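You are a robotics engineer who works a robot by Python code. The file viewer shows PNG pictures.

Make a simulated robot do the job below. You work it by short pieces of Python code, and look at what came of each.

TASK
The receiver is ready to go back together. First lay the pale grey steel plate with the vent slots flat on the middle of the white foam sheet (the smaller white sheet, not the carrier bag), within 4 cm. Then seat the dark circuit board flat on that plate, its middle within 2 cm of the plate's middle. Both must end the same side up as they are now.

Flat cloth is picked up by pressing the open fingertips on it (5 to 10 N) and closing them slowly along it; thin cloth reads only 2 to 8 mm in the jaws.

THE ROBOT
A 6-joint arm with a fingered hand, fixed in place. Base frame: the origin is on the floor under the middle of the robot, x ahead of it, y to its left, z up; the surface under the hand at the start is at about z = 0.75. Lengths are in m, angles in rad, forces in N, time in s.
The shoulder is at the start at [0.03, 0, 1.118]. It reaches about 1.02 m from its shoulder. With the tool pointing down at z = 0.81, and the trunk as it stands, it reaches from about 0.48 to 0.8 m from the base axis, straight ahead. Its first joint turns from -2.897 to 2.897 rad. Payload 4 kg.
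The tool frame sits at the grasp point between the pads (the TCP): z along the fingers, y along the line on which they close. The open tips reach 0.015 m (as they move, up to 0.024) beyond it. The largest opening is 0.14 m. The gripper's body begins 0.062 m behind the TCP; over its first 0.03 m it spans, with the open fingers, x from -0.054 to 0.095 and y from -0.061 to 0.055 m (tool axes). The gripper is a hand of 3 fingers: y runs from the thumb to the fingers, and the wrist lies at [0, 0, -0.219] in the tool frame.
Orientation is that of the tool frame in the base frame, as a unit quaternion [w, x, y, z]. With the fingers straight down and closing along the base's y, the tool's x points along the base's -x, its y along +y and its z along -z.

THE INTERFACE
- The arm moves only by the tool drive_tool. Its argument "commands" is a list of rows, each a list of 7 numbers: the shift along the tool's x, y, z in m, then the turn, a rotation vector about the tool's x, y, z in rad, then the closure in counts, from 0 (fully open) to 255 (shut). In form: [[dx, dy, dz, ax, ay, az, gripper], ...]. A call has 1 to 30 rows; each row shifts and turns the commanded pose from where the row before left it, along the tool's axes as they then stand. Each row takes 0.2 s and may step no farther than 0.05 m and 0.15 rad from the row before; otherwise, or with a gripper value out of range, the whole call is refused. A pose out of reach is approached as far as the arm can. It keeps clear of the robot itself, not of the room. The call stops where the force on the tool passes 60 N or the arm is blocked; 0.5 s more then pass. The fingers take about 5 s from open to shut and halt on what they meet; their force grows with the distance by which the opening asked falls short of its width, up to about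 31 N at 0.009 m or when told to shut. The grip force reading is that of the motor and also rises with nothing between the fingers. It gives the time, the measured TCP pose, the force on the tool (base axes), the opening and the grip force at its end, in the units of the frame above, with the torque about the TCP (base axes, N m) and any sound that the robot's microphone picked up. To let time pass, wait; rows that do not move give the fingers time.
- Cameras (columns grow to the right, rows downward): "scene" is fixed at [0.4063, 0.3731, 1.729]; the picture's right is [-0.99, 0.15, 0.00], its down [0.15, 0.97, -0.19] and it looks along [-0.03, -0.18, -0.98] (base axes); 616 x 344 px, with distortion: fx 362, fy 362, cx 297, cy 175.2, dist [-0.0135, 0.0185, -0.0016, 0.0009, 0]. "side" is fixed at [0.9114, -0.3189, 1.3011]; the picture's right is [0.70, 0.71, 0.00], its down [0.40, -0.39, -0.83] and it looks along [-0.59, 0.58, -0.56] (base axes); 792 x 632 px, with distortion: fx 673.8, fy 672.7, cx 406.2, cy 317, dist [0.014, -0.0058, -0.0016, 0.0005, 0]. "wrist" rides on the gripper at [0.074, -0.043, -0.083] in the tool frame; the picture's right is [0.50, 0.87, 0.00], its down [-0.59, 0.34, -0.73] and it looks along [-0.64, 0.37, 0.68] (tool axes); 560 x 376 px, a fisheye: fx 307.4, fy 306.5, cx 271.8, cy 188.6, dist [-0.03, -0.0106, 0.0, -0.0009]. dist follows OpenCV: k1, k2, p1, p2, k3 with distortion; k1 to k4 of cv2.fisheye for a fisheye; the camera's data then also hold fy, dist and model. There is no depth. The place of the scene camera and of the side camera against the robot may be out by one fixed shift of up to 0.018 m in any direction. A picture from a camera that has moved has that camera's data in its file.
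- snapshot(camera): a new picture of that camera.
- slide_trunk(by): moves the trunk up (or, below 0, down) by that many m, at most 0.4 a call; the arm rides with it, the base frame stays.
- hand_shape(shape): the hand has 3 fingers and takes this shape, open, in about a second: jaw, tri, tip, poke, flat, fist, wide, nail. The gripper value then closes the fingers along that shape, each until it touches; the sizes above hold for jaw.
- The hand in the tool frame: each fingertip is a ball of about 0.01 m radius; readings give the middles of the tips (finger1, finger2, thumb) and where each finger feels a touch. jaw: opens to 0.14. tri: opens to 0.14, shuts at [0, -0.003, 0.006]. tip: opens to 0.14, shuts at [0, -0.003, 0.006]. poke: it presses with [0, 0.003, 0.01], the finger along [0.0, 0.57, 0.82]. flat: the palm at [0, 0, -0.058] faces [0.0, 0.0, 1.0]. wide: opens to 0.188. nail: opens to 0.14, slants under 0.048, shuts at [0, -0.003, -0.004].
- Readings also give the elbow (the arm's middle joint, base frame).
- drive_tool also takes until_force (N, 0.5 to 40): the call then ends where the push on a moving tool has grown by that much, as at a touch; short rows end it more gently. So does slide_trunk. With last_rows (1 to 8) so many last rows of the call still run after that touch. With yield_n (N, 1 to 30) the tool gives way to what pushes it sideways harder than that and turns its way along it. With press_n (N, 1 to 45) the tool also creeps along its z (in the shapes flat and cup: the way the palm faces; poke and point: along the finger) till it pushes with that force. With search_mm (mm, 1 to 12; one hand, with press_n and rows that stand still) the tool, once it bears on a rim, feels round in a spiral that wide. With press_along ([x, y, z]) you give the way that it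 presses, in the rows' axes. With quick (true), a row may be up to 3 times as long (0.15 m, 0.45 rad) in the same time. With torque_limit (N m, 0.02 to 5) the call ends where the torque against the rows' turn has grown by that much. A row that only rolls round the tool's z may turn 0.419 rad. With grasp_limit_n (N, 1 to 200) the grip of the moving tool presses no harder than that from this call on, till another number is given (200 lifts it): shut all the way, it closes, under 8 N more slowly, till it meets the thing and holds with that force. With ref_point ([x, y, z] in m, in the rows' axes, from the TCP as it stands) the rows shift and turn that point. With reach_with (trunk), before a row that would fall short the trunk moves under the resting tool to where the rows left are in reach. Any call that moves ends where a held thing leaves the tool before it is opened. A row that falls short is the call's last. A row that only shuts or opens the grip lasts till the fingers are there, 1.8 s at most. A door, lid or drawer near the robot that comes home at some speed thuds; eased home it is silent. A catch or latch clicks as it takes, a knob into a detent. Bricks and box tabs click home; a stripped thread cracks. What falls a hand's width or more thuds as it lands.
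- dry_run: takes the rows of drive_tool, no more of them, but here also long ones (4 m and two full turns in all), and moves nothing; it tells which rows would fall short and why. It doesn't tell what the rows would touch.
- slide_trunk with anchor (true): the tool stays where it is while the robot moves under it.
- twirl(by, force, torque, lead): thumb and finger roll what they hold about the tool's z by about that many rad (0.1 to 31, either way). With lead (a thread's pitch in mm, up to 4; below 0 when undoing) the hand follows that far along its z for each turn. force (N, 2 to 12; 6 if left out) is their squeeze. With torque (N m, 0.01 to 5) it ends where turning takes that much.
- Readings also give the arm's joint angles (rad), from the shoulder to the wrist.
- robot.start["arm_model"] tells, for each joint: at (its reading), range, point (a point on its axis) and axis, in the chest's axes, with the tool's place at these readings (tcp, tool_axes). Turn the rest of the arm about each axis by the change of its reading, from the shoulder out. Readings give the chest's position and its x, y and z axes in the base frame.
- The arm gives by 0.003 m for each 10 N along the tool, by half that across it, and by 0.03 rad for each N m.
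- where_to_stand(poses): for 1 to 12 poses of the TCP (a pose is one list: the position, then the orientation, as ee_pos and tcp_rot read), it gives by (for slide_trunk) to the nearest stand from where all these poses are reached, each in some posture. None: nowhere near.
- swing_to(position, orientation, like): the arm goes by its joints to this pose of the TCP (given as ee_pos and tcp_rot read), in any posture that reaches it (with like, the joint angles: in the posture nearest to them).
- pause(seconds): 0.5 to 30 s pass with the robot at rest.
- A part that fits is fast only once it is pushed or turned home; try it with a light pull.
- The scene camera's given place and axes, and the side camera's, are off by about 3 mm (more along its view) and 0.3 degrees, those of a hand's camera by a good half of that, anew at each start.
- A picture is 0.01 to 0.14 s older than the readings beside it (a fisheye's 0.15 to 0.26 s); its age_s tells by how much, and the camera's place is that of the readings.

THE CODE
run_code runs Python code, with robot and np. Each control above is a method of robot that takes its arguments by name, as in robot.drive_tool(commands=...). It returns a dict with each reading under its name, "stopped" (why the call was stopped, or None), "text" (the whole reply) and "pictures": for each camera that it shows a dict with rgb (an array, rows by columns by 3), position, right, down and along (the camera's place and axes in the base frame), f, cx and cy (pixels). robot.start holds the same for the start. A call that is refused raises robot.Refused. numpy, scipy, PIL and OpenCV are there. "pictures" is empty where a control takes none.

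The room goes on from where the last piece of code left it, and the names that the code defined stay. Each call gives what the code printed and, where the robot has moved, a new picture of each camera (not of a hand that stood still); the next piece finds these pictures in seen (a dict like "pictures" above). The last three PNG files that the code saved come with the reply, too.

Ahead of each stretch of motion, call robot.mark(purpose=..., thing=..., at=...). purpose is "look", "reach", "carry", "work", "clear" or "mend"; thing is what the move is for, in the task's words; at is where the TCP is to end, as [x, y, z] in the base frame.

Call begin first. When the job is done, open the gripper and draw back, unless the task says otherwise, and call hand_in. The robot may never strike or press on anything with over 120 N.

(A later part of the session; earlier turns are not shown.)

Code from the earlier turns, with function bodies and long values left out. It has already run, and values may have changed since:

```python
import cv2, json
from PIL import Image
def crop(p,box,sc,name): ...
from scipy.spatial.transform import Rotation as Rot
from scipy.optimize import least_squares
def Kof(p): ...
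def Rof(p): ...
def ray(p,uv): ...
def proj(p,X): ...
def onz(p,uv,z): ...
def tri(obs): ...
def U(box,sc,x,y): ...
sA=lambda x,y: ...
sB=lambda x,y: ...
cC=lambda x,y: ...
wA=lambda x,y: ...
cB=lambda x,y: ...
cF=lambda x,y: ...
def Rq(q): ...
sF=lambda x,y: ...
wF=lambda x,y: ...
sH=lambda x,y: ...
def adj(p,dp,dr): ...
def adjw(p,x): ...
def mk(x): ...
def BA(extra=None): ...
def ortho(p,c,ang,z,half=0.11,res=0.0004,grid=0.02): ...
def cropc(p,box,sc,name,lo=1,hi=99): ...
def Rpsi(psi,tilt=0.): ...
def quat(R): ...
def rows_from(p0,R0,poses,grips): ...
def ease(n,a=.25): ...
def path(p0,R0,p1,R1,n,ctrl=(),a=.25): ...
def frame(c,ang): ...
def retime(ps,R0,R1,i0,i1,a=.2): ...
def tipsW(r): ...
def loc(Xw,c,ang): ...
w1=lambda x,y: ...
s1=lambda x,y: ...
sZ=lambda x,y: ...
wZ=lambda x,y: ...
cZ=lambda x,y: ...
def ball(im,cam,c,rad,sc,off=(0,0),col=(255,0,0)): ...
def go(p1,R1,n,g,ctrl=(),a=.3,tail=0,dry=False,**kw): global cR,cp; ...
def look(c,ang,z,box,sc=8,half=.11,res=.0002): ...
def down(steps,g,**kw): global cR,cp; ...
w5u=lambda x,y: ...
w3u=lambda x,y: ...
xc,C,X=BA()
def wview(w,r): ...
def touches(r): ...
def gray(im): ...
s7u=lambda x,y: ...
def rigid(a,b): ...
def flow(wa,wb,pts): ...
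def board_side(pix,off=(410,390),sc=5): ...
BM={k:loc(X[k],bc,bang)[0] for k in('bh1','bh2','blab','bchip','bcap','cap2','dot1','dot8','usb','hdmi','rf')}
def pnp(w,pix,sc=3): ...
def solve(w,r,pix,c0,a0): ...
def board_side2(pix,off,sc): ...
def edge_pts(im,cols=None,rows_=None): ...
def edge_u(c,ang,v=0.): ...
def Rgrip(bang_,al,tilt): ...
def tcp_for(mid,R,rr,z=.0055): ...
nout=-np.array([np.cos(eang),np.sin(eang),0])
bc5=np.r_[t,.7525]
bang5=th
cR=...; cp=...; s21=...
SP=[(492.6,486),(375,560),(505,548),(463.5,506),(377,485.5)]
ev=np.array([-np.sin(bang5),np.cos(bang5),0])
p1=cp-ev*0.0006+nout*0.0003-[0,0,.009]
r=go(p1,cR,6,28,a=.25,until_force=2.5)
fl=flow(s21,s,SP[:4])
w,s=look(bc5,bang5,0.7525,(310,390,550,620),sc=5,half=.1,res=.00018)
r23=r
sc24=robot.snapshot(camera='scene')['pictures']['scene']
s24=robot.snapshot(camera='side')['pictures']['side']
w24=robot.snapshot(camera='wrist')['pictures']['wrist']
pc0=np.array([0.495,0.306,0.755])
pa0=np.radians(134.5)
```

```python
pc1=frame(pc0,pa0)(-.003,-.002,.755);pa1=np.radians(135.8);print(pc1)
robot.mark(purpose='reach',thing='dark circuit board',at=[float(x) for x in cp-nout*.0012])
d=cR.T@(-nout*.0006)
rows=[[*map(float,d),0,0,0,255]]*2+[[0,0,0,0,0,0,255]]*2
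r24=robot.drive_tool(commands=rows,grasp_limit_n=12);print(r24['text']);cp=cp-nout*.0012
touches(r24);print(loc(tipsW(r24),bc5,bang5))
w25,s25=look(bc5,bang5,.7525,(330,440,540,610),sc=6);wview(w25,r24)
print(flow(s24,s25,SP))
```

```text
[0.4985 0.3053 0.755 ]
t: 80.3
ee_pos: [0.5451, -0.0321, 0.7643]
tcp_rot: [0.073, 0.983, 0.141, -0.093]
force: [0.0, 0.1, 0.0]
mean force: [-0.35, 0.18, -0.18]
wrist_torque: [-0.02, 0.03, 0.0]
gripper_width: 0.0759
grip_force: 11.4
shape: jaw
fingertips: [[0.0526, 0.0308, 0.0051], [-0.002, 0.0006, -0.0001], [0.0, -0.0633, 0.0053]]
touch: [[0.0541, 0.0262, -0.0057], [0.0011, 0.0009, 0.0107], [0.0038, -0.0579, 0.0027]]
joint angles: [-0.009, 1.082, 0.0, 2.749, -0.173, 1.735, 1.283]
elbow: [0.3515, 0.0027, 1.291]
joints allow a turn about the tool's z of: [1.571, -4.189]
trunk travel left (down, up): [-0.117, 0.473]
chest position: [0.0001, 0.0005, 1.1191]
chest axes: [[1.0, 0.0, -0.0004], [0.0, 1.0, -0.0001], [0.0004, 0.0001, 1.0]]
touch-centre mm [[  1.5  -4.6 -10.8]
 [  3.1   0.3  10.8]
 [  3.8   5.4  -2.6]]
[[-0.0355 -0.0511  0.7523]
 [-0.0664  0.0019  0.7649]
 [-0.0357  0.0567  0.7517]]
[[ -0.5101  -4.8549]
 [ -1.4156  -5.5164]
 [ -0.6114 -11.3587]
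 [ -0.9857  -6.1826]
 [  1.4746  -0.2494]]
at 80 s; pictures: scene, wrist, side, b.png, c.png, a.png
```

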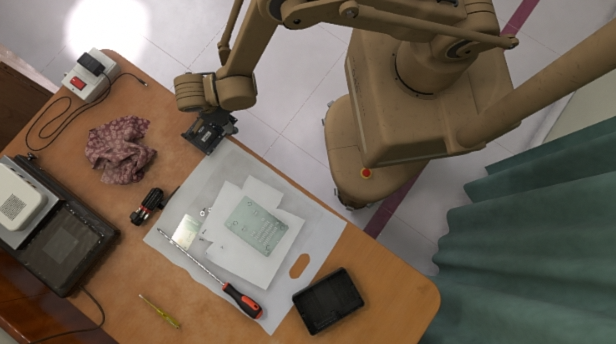

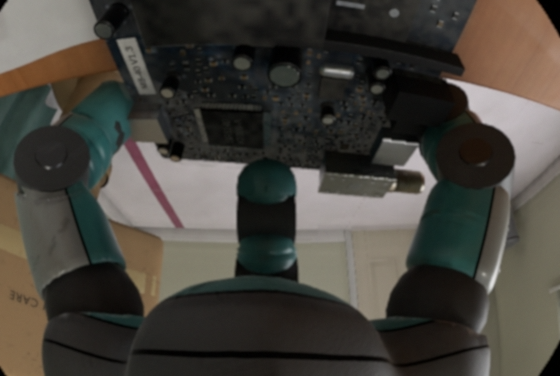

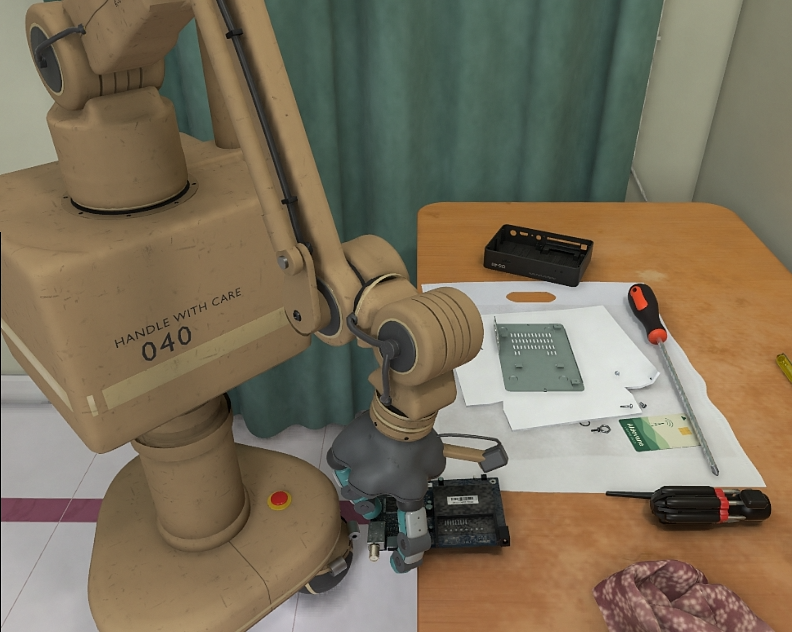

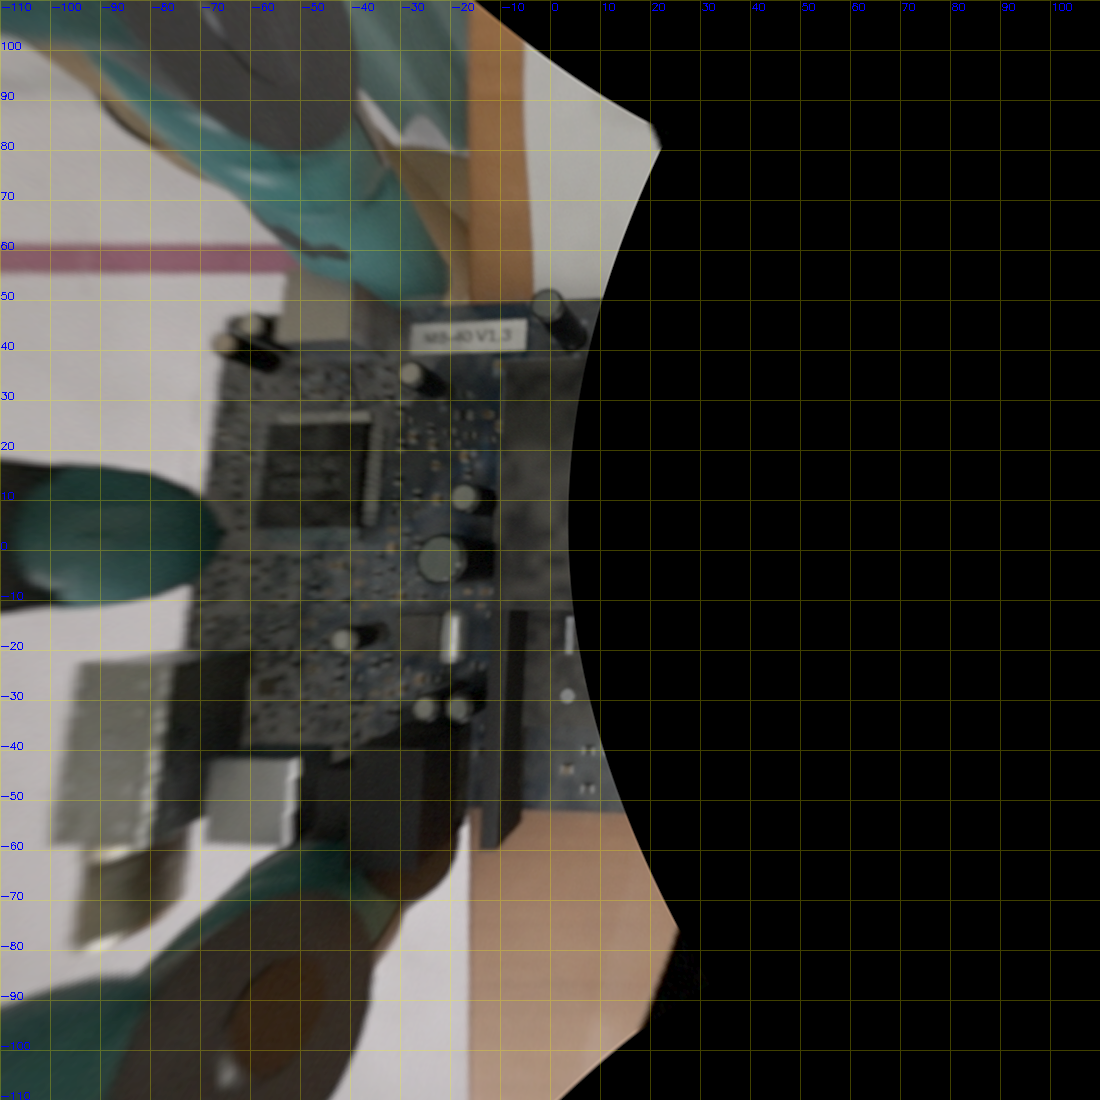

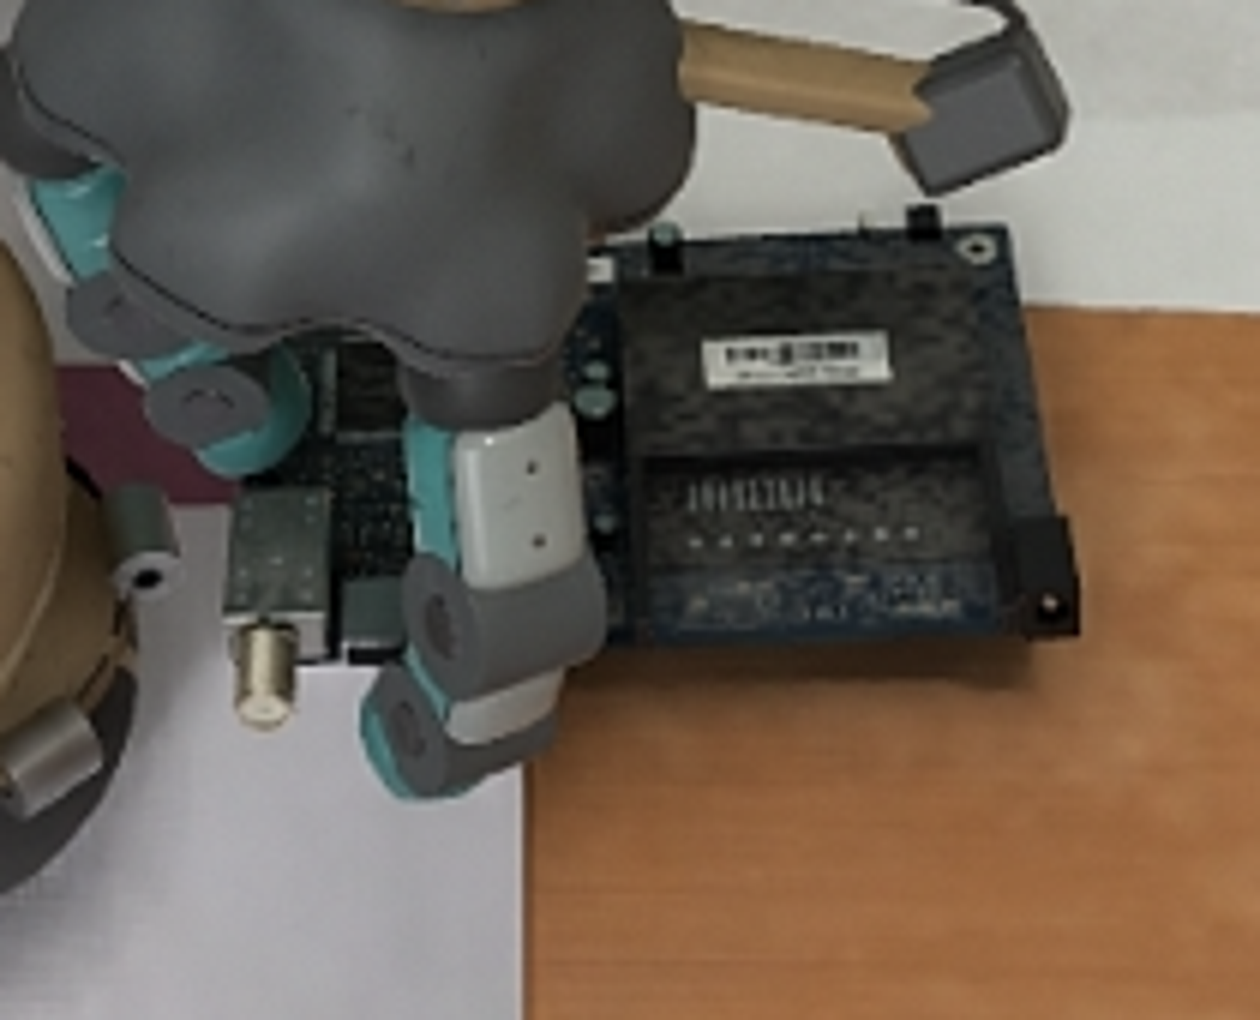

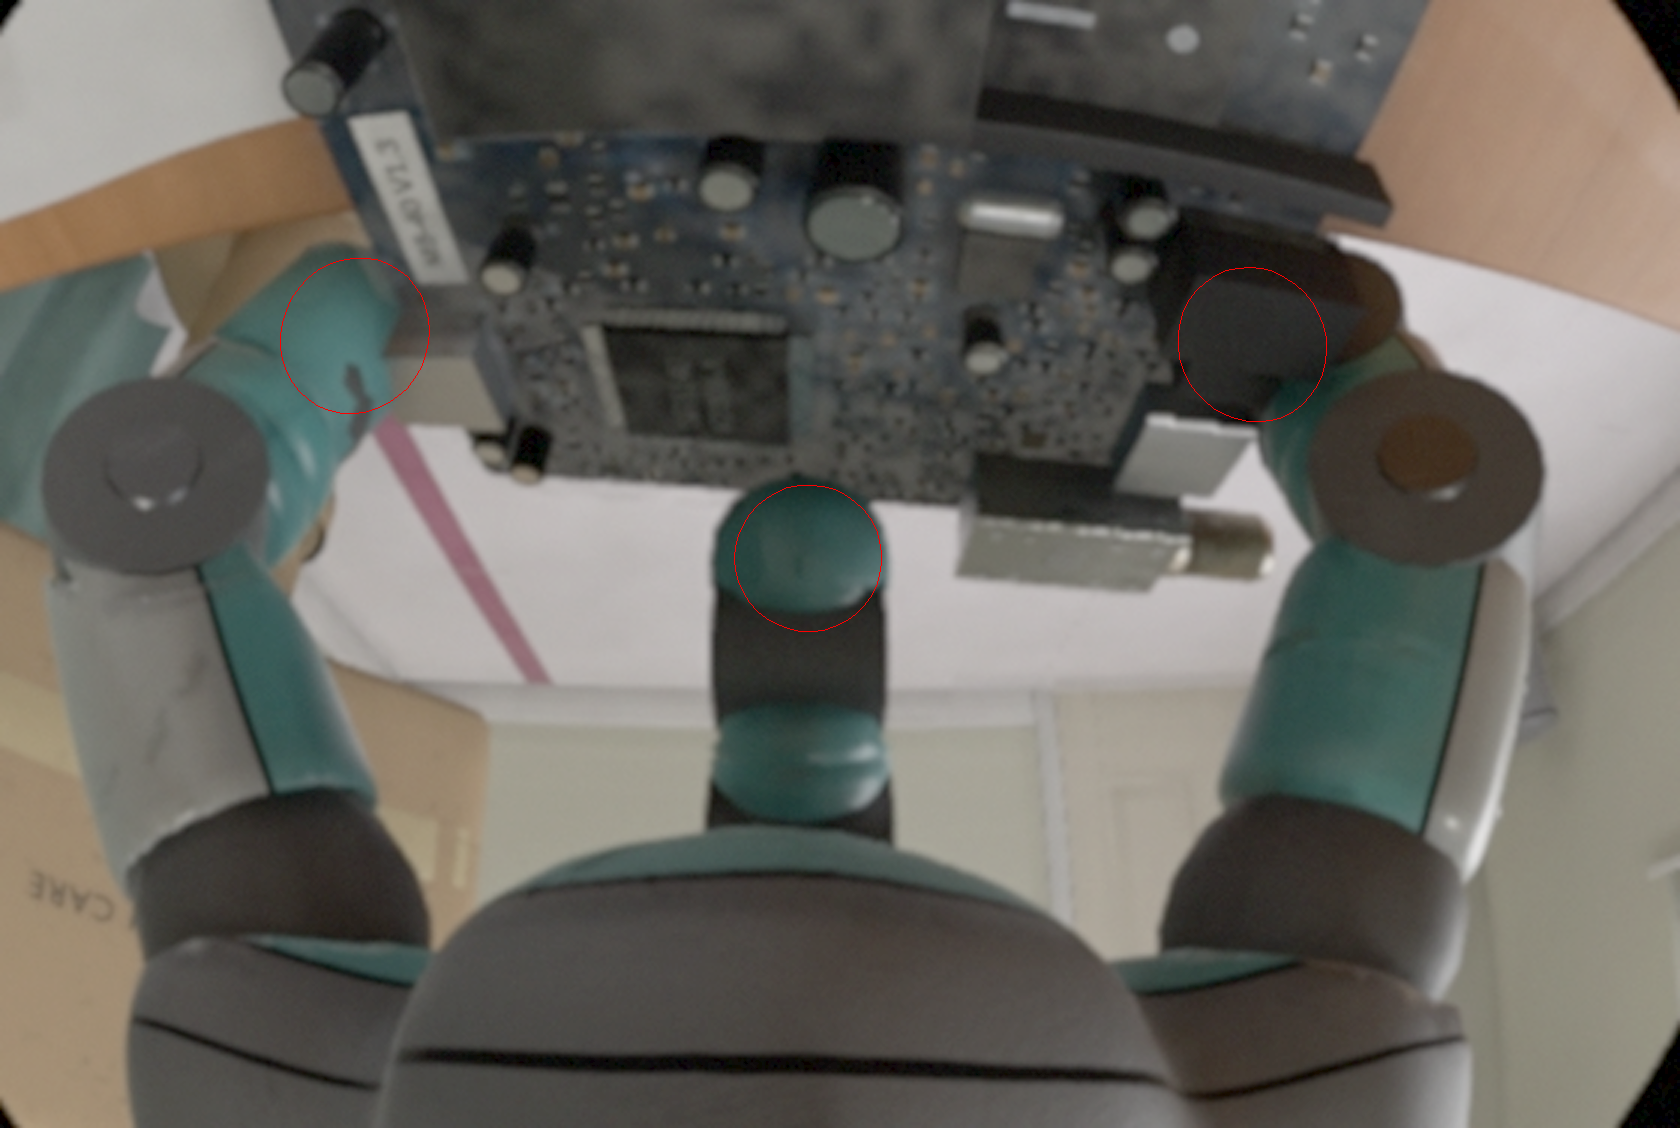

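```python
def pose2(obs,c0,a0):
    # obs: list of (cam,key,pixel)
    def f(v):
        Rm=Rot.from_euler('ZYX',v[3:]).as_matrix()
        return np.concatenate([proj(c,(v[:3]+Rm@(BM[k]-[0,0,.7525]))[None])[0]-np.array(p) for c,k,p in obs])
    o=least_squares(f,np.r_[c0,a0,0,0]);v=o.x
    print('board',v[:3],'yaw,pitch,roll',np.degrees(v[3:]).round(2),'rms',np.sqrt(np.mean(o.fun**2)).round(2))
    return v[:3],Rot.from_euler('ZYX',v[3:]).as_matrix()
wp={'bcap':(853,222),'bchip':(700,385),'cap2':(313,88),'usb':(441,392),'hdmi':(1183,457),'rf':(1066,556)}
sp={'bh2':(977,248),'blab':(797,360),'bcap':(596,400),'cap2':(664,235),'dot1':(697,543),'dot8':(912,533),'rf':(278,550)}
ow=[(adjw(w25,xc),k,U((0,0),3,*p)) for k,p in wp.items()];os_=[(C['side'],k,U((330,440),6,*p)) for k,p in sp.items()]
for o in (ow,os_,ow+os_):
    bp,bR=pose2(o,bc5,bang5)
    print(' tips',((tipsW(r24)-bp)@bR*1000).round(1).tolist())
    T=np.array(r24['ee_pos'])+np.array(r24['touch'])@Rq(r24['tcp_rot']).T
    print(' touch',((T-bp)@bR*1000).round(1).tolist())
    print(' corners z',[(bp+bR@np.array([u,v,-.0016]))[2].round(4) for u,v in [(-.065,-.044),(-.065,.0475),(.0687,.0475),(.0687,-.044)]])
print(cp,r24['ee_pos'],w25['position'],cp+cR@np.array([.074,-.043,-.083]))
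```

```text
board [0.5894 0.0109 0.7585] yaw,pitch,roll [46.   -2.48 -5.31] rms 0.81
 tips [[-33.5, -50.2, -9.5], [-63.3, 1.6, 9.3], [-32.8, 57.2, -0.1]]
 touch [[-27.1, -47.8, 0.2], [-63.9, 0.8, -1.9], [-31.4, 50.4, 1.6]]
 corners z [np.float64(0.7582), np.float64(0.7497), np.float64(0.7555), np.float64(0.764)]
board [0.5907 0.0123 0.7596] yaw,pitch,roll [45.93 -3.3  -5.33] rms 0.18
 tips [[-35.5, -50.2, -10.1], [-65.1, 1.5, 9.2], [-34.8, 57.2, -0.6]]
 touch [[-28.9, -47.8, -0.5], [-65.8, 0.7, -2.0], [-33.5, 50.5, 1.1]]
 corners z [np.float64(0.7584), np.float64(0.7499), np.float64(0.7576), np.float64(0.7661)]
board [0.5899 0.0114 0.7593] yaw,pitch,roll [46.   -3.03 -5.44] rms 0.97
 tips [[-34.4, -50.1, -10.0], [-64.0, 1.6, 9.1], [-33.6, 57.3, -0.4]]
 touch [[-27.8, -47.7, -0.5], [-64.7, 0.9, -2.1], [-32.2, 50.6, 1.3]]
 corners z [np.float64(0.7585), np.float64(0.7498), np.float64(0.7569), np.float64(0.7655)]
[ 0.5454 -0.0323  0.7661] [0.5451, -0.0321, 0.7643] [0.6165 0.0428 0.8252] [0.6164 0.042  0.8263]
at 80 s; pictures: none, as the robot has not moved
```

```python
cpt=np.array([0.5453,-0.0322,0.7657])
bpT=cR.T@(bp-cpt);bRT=cR.T@bR;tipsT=np.array(r24['fingertips'])
PF=frame(pc1,pa1);pu=np.array([np.cos(pa1),np.sin(pa1),0]);pv=np.array([-pu[1],pu[0],0])
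Rf=Rot.from_rotvec(pv*np.radians(6.0)).as_matrix()@Rot.from_rotvec([0,0,pa1-np.radians(46.0)]).as_matrix()@cR
print('board euler at end',np.degrees(Rot.from_matrix(Rf@bRT).as_euler('ZYX')))
cen=Rf@(bpT+bRT@np.array([.0018,.0017,0]))
pf=PF(0,-.0035,0)-cen; pf[2]=0.768-min((tipsT@Rf.T)[[0,2],2])
print('pf',pf,'tips',loc(pf+tipsT@Rf.T,pc1,pa1))
cor=np.array([[u,v,-.0016] for u,v in [(-.065,-.044),(-.065,.0475),(.0687,.0475),(.0687,-.044),(.0438,.0433),(-.025,.031)]])
print(loc(pf+(bpT+cor@bRT.T)@Rf.T,pc1,pa1))
ppre=pf+[0,0,.02]
ps=path(cp,cR,ppre,Rf,24,ctrl=[cp+[0,0,.06],cp+[0,0,.065],cp+[0.01,0.06,.06],ppre+[0.005,-.03,.025],ppre+[0,0,.02]],a=.35)
ps=retime(ps,cR,Rf,4,23,a=.3)
for p,R in ps:
    t=loc(p+tipsT@R.T,bc5,bang5);c_=p+(bpT+cor[:4]@bRT.T)@R.T
    print(p.round(3),'tips u/z',t[[0,2]][:,[0,2]].round(3).tolist(),'lowest corner',c_[:,2].min().round(3),'far+v corner in plate',loc(c_[2],pc1,pa1).round(3))
rowsC=rows_from(cp,cR,ps,[255]*len(ps));print(np.abs(rowsC).max(0));print(robot.dry_run(commands=rowsC)['text'])
```

```text
board euler at end [135.804    2.974   -5.4427]
pf [0.5462 0.2636 0.7837] tips [[-0.0364 -0.0563  0.7687]
 [-0.065  -0.0029  0.7844]
 [-0.0353  0.0515  0.768 ]]
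[[-0.0666 -0.0492  0.7768]
 [-0.067   0.0419  0.7681]
 [ 0.0665  0.0419  0.7611]
 [ 0.067  -0.0491  0.7698]
 [ 0.0417  0.0378  0.7628]
 [-0.027   0.0255  0.7676]]
[ 0.545 -0.032  0.767] tips u/z [[-0.036, 0.755], [-0.036, 0.755]] lowest corner 0.751 far+v corner in plate [[-0.223  0.078  0.759]]
[ 0.545 -0.032  0.771] tips u/z [[-0.036, 0.759], [-0.036, 0.759]] lowest corner 0.755 far+v corner in plate [[-0.223  0.078  0.762]]
[ 0.545 -0.032  0.778] tips u/z [[-0.036, 0.766], [-0.036, 0.765]] lowest corner 0.762 far+v corner in plate [[-0.223  0.078  0.769]]
[ 0.545 -0.032  0.787] tips u/z [[-0.035, 0.775], [-0.035, 0.774]] lowest corner 0.771 far+v corner in plate [[-0.223  0.078  0.778]]
[ 0.546 -0.03   0.799] tips u/z [[-0.033, 0.787], [-0.035, 0.786]] lowest corner 0.783 far+v corner in plate [[-0.221  0.077  0.79 ]]
[ 0.546 -0.023  0.811] tips u/z [[-0.027, 0.799], [-0.031, 0.798]] lowest corner 0.795 far+v corner in plate [[-0.212  0.073  0.802]]
[ 0.547 -0.008  0.819] tips u/z [[-0.013, 0.807], [-0.023, 0.806]] lowest corner 0.803 far+v corner in plate [[-0.196  0.065  0.809]]
[0.548 0.011 0.823] tips u/z [[0.005, 0.811], [-0.012, 0.81]] lowest corner 0.807 far+v corner in plate [[-0.174  0.055  0.813]]
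[0.549 0.033 0.825] tips u/z [[0.026, 0.813], [-0.002, 0.811]] lowest corner 0.809 far+v corner in plate [[-0.149  0.045  0.814]]
[0.55  0.055 0.826] tips u/z [[0.046, 0.814], [0.007, 0.812]] lowest corner 0.809 far+v corner in plate [[-0.121  0.039  0.813]]
[0.55  0.077 0.826] tips u/z [[0.066, 0.814], [0.016, 0.812]] lowest corner 0.81 far+v corner in plate [[-0.094  0.034  0.813]]
[0.55  0.099 0.826] tips u/z [[0.086, 0.814], [0.024, 0.811]] lowest corner 0.81 far+v corner in plate [[-0.069  0.031  0.811]]
[0.55  0.121 0.826] tips u/z [[0.104, 0.814], [0.033, 0.811]] lowest corner 0.809 far+v corner in plate [[-0.045  0.029  0.81 ]]
[0.55  0.143 0.826] tips u/z [[0.122, 0.813], [0.041, 0.81]] lowest corner 0.808 far+v corner in plate [[-0.023  0.028  0.808]]
[0.55  0.165 0.825] tips u/z [[0.139, 0.812], [0.05, 0.809]] lowest corner 0.807 far+v corner in plate [[-0.002  0.027  0.807]]
[0.549 0.187 0.824] tips u/z [[0.154, 0.811], [0.06, 0.808]] lowest corner 0.805 far+v corner in plate [[0.017 0.028 0.805]]
[0.549 0.206 0.823] tips u/z [[0.168, 0.809], [0.067, 0.807]] lowest corner 0.802 far+v corner in plate [[0.033 0.03  0.802]]
[0.548 0.223 0.821] tips u/z [[0.178, 0.807], [0.074, 0.805]] lowest corner 0.8 far+v corner in plate [[0.044 0.034 0.8  ]]
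[0.548 0.238 0.819] tips u/z [[0.186, 0.805], [0.08, 0.803]] lowest corner 0.797 far+v corner in plate [[0.053 0.037 0.797]]
[0.547 0.249 0.817] tips u/z [[0.193, 0.802], [0.085, 0.801]] lowest corner 0.794 far+v corner in plate [[0.059 0.039 0.794]]
[0.547 0.258 0.813] tips u/z [[0.197, 0.798], [0.089, 0.797]] lowest corner 0.791 far+v corner in plate [[0.064 0.04  0.791]]
[0.546 0.262 0.809] tips u/z [[0.199, 0.794], [0.092, 0.793]] lowest corner 0.786 far+v corner in plate [[0.066 0.041 0.786]]
[0.546 0.264 0.805] tips u/z [[0.2, 0.79], [0.092, 0.789]] lowest corner 0.782 far+v corner in plate [[0.066 0.042 0.782]]
[0.546 0.264 0.804] tips u/z [[0.2, 0.789], [0.092, 0.788]] lowest corner 0.781 far+v corner in plate [[0.066 0.042 0.781]]
[  0.0201   0.0189   0.0134   0.0325   0.0116   0.1128 255.    ]
every row is in reach
fingertips at the last pose, as now bent (base frame): [[0.563, 0.32, 0.788], [0.547, 0.262, 0.804], [0.487, 0.243, 0.788]]
at 80 s; pictures: scene, wrist, side
```

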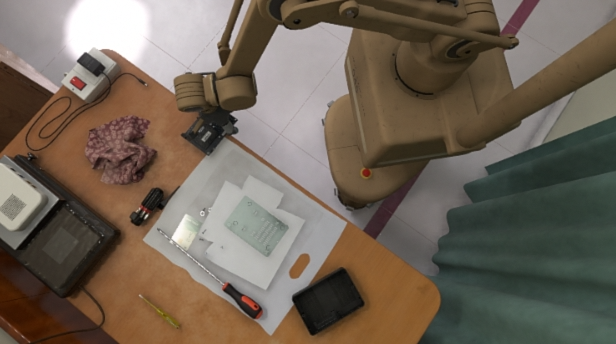

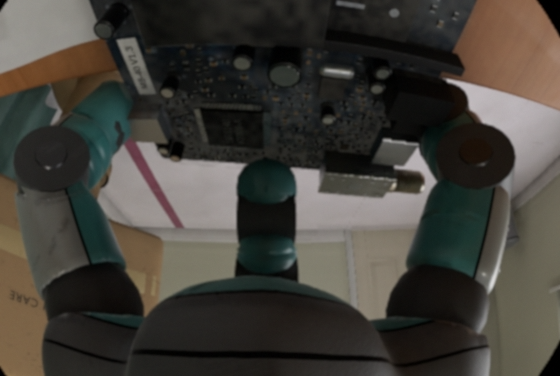

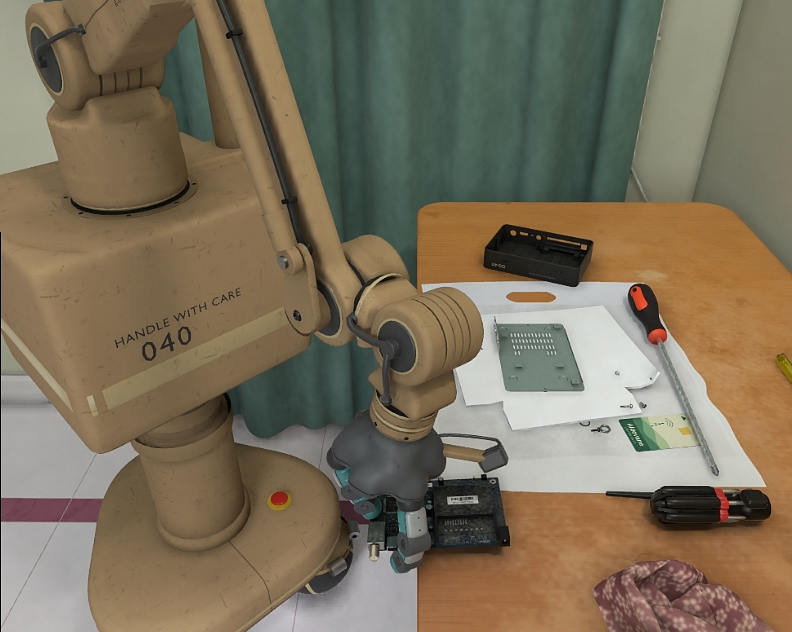

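```python
ps=path(cp,cR,ppre,Rf,24,ctrl=[cp+[0,0,.05],cp+[0,0,.052],cp+[0.01,0.06,.048],ppre+[0.005,-.03,.015],ppre+[0,0,.012]],a=.35)
ps=retime(ps,cR,Rf,4,23,a=.3);rowsC=rows_from(cp,cR,ps,[255]*len(ps))
robot.mark(purpose='carry',thing='dark circuit board',at=[float(x) for x in pf])
r26=robot.drive_tool(commands=rowsC);print(r26['text'])
if r26['stopped']: cp,cR=np.array(r26['ee_pos']),Rq(r26['tcp_rot'])
else: cp,cR=ppre.copy(),Rf
touches(r26);print(loc(tipsW(r26),pc1,pa1))
w26,s26=look(pc1,pa1,.755,(450,250,660,430),sc=6);wview(w26,r26)
```

```text
t: 81.9
ee_pos: [0.5457, -0.02, 0.8037]
tcp_rot: [0.075, 0.981, 0.155, -0.093]
force: [-0.7, -0.9, -0.9]
wrist_torque: [0.0, 0.02, 0.01]
gripper_width: 0.0447
grip_force: 12.2
shape: jaw
fingertips: [[0.0321, 0.0194, 0.0036], [0.0062, -0.0041, -0.0082], [-0.0001, -0.039, 0.0032]]
touch: [[0.0273, 0.0154, -0.0044], [0.0096, 0.0018, 0.0002], -]
joint angles: [-0.031, 0.986, 0.0, 2.69, -0.173, 1.735, 1.274]
elbow: [0.3303, 0.011, 1.3196]
joints allow a turn about the tool's z of: [1.745, -4.189]
trunk travel left (down, up): [-0.117, 0.473]
chest position: [0.0, 0.0006, 1.1191]
chest axes: [[1.0, 0.0, -0.0003], [0.0, 1.0, -0.0002], [0.0003, 0.0002, 1.0]]
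stopped in row 6: the held thing left the tool; the commanded pose is now the measured one
[[0.0273, 0.0154, -0.0044], [0.0096, 0.0018, 0.0002], None]
[[-0.2928  0.1823  0.7959]
 [-0.2598  0.1912  0.8099]
 [-0.2261  0.1835  0.796 ]]
at 83 s; pictures: scene, wrist, side, b.png, c.png, a.png
```

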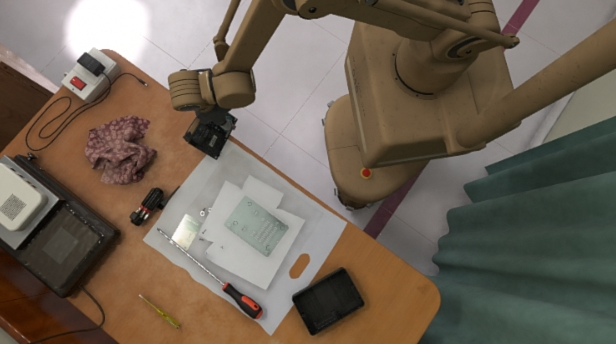

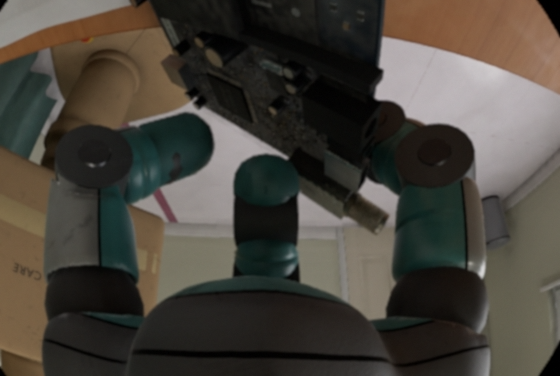

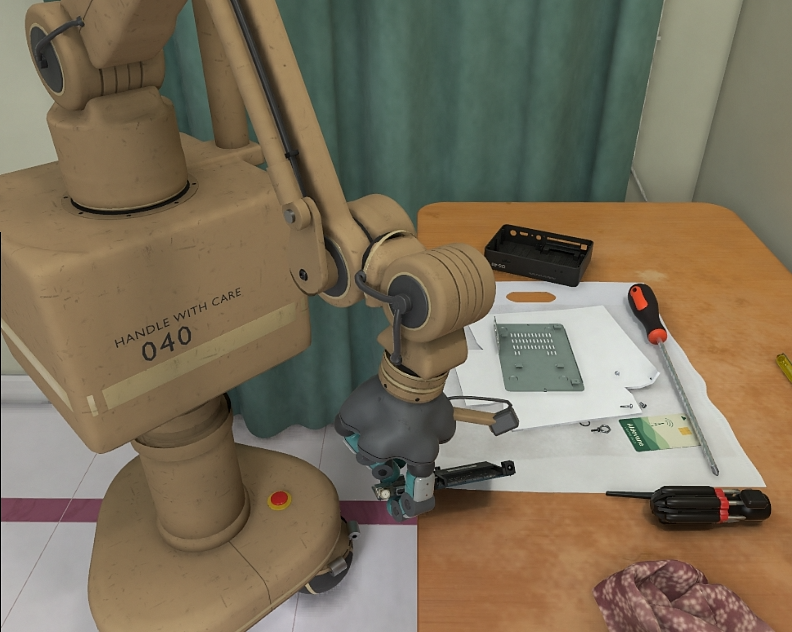

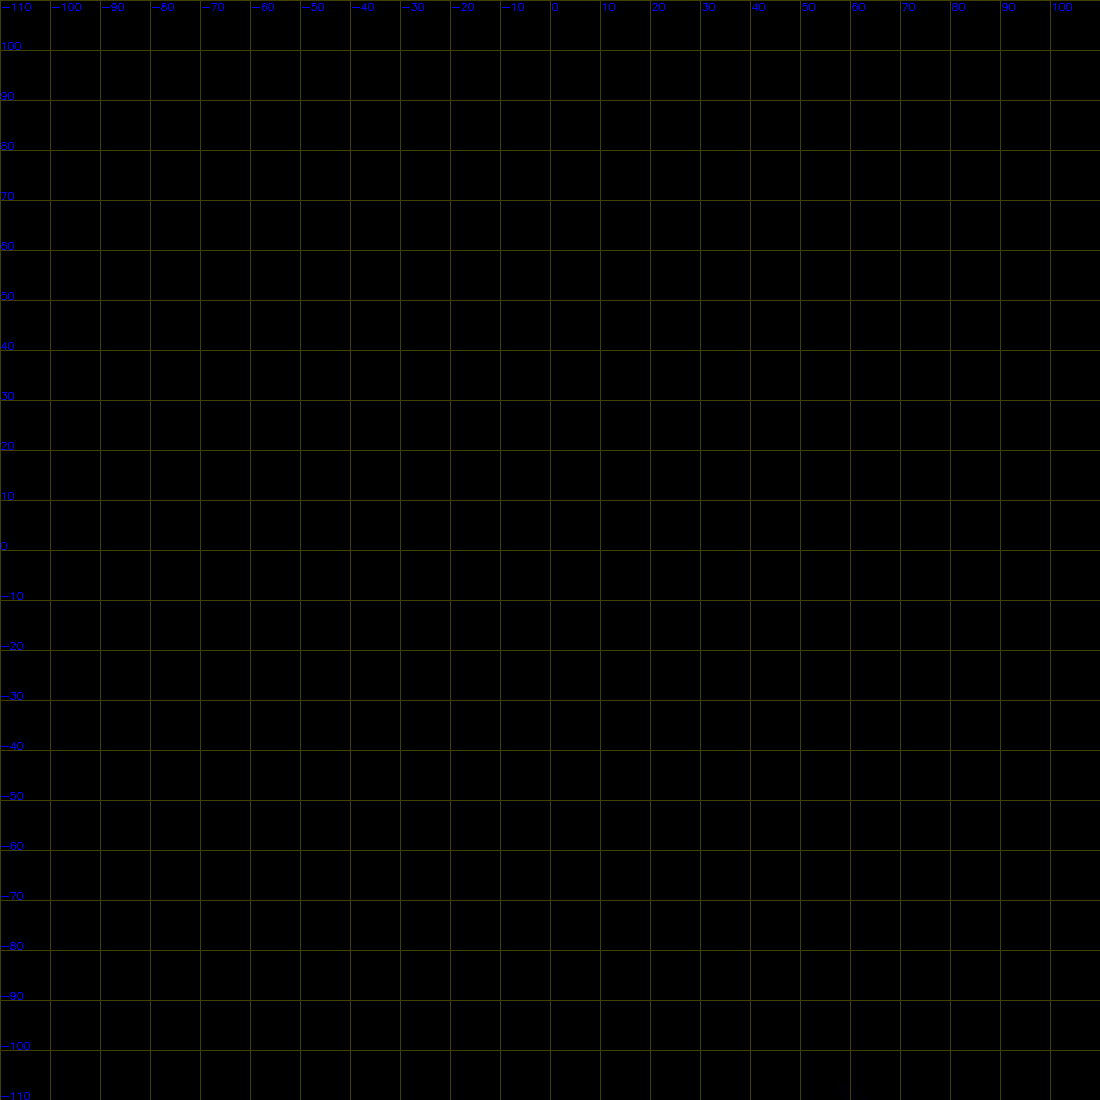

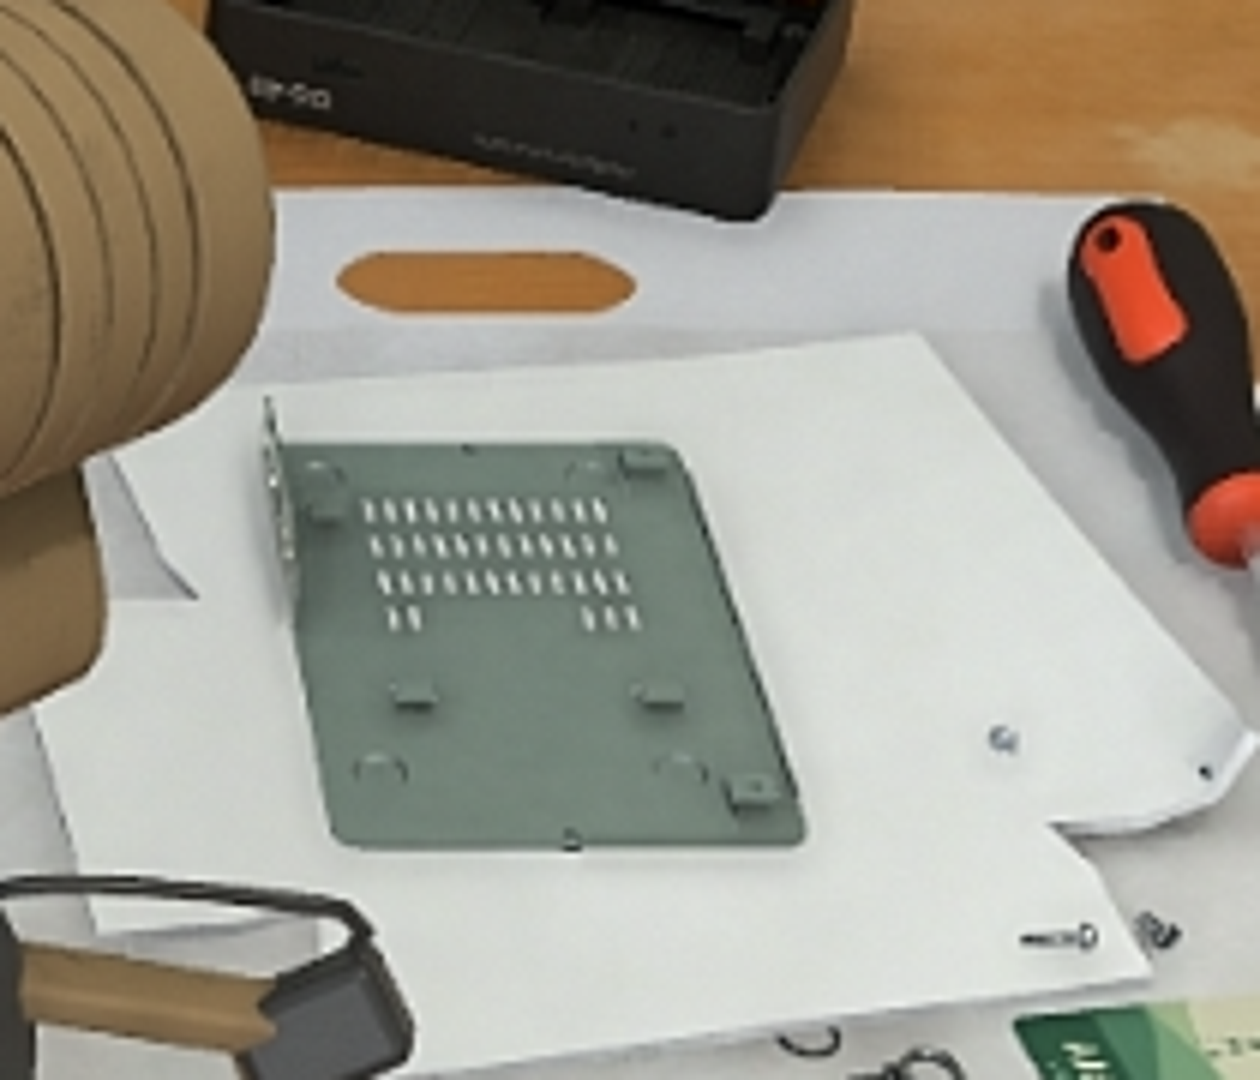

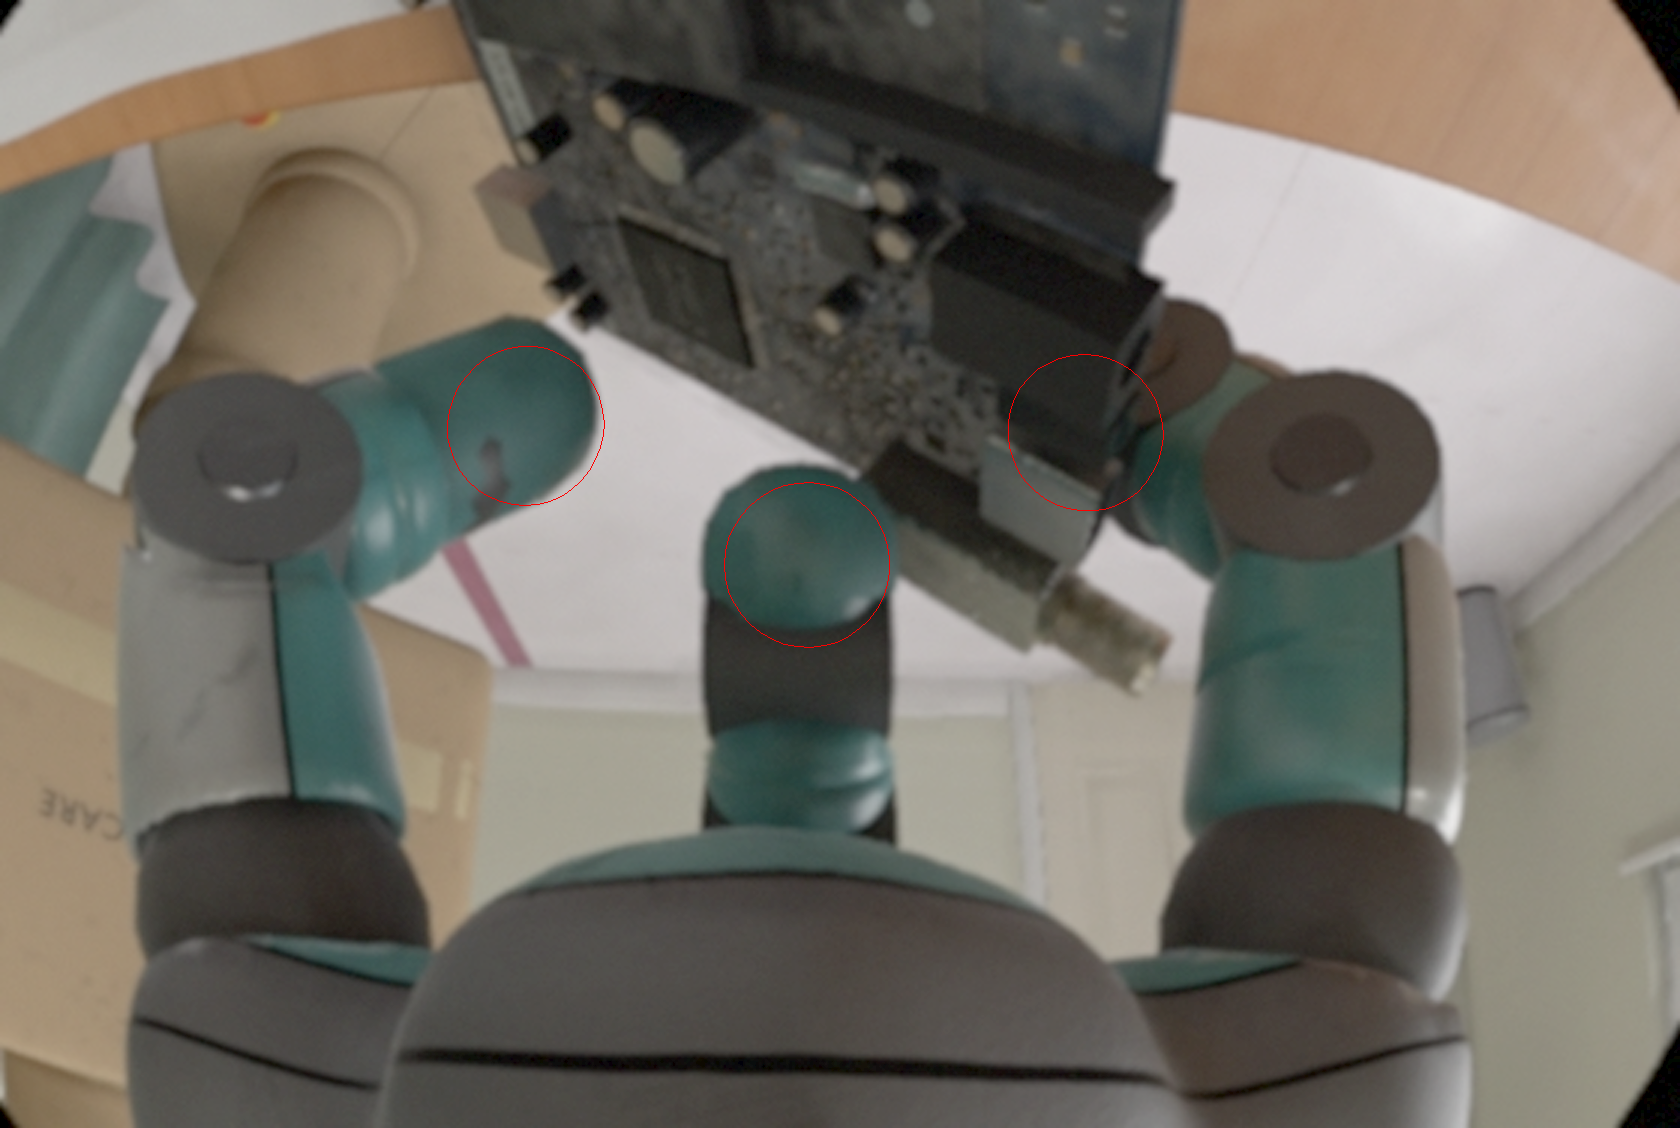

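```python
o=robot.snapshot(camera='wrist');w27=o['pictures']['wrist'];print(o['text'],list(o.keys()))
s27=robot.snapshot(camera='side')['pictures']['side'];sc27=robot.snapshot(camera='scene')['pictures']['scene']
wview(w27,r26);crop(s27,(320,390,560,570),6,'c.png');crop(sc27,(160,85,270,185),10,'b.png')
```

```text
taken ['stopped', 'text', 'taken', 'pictures']
at 85 s; pictures: a.png, c.png, b.png
```

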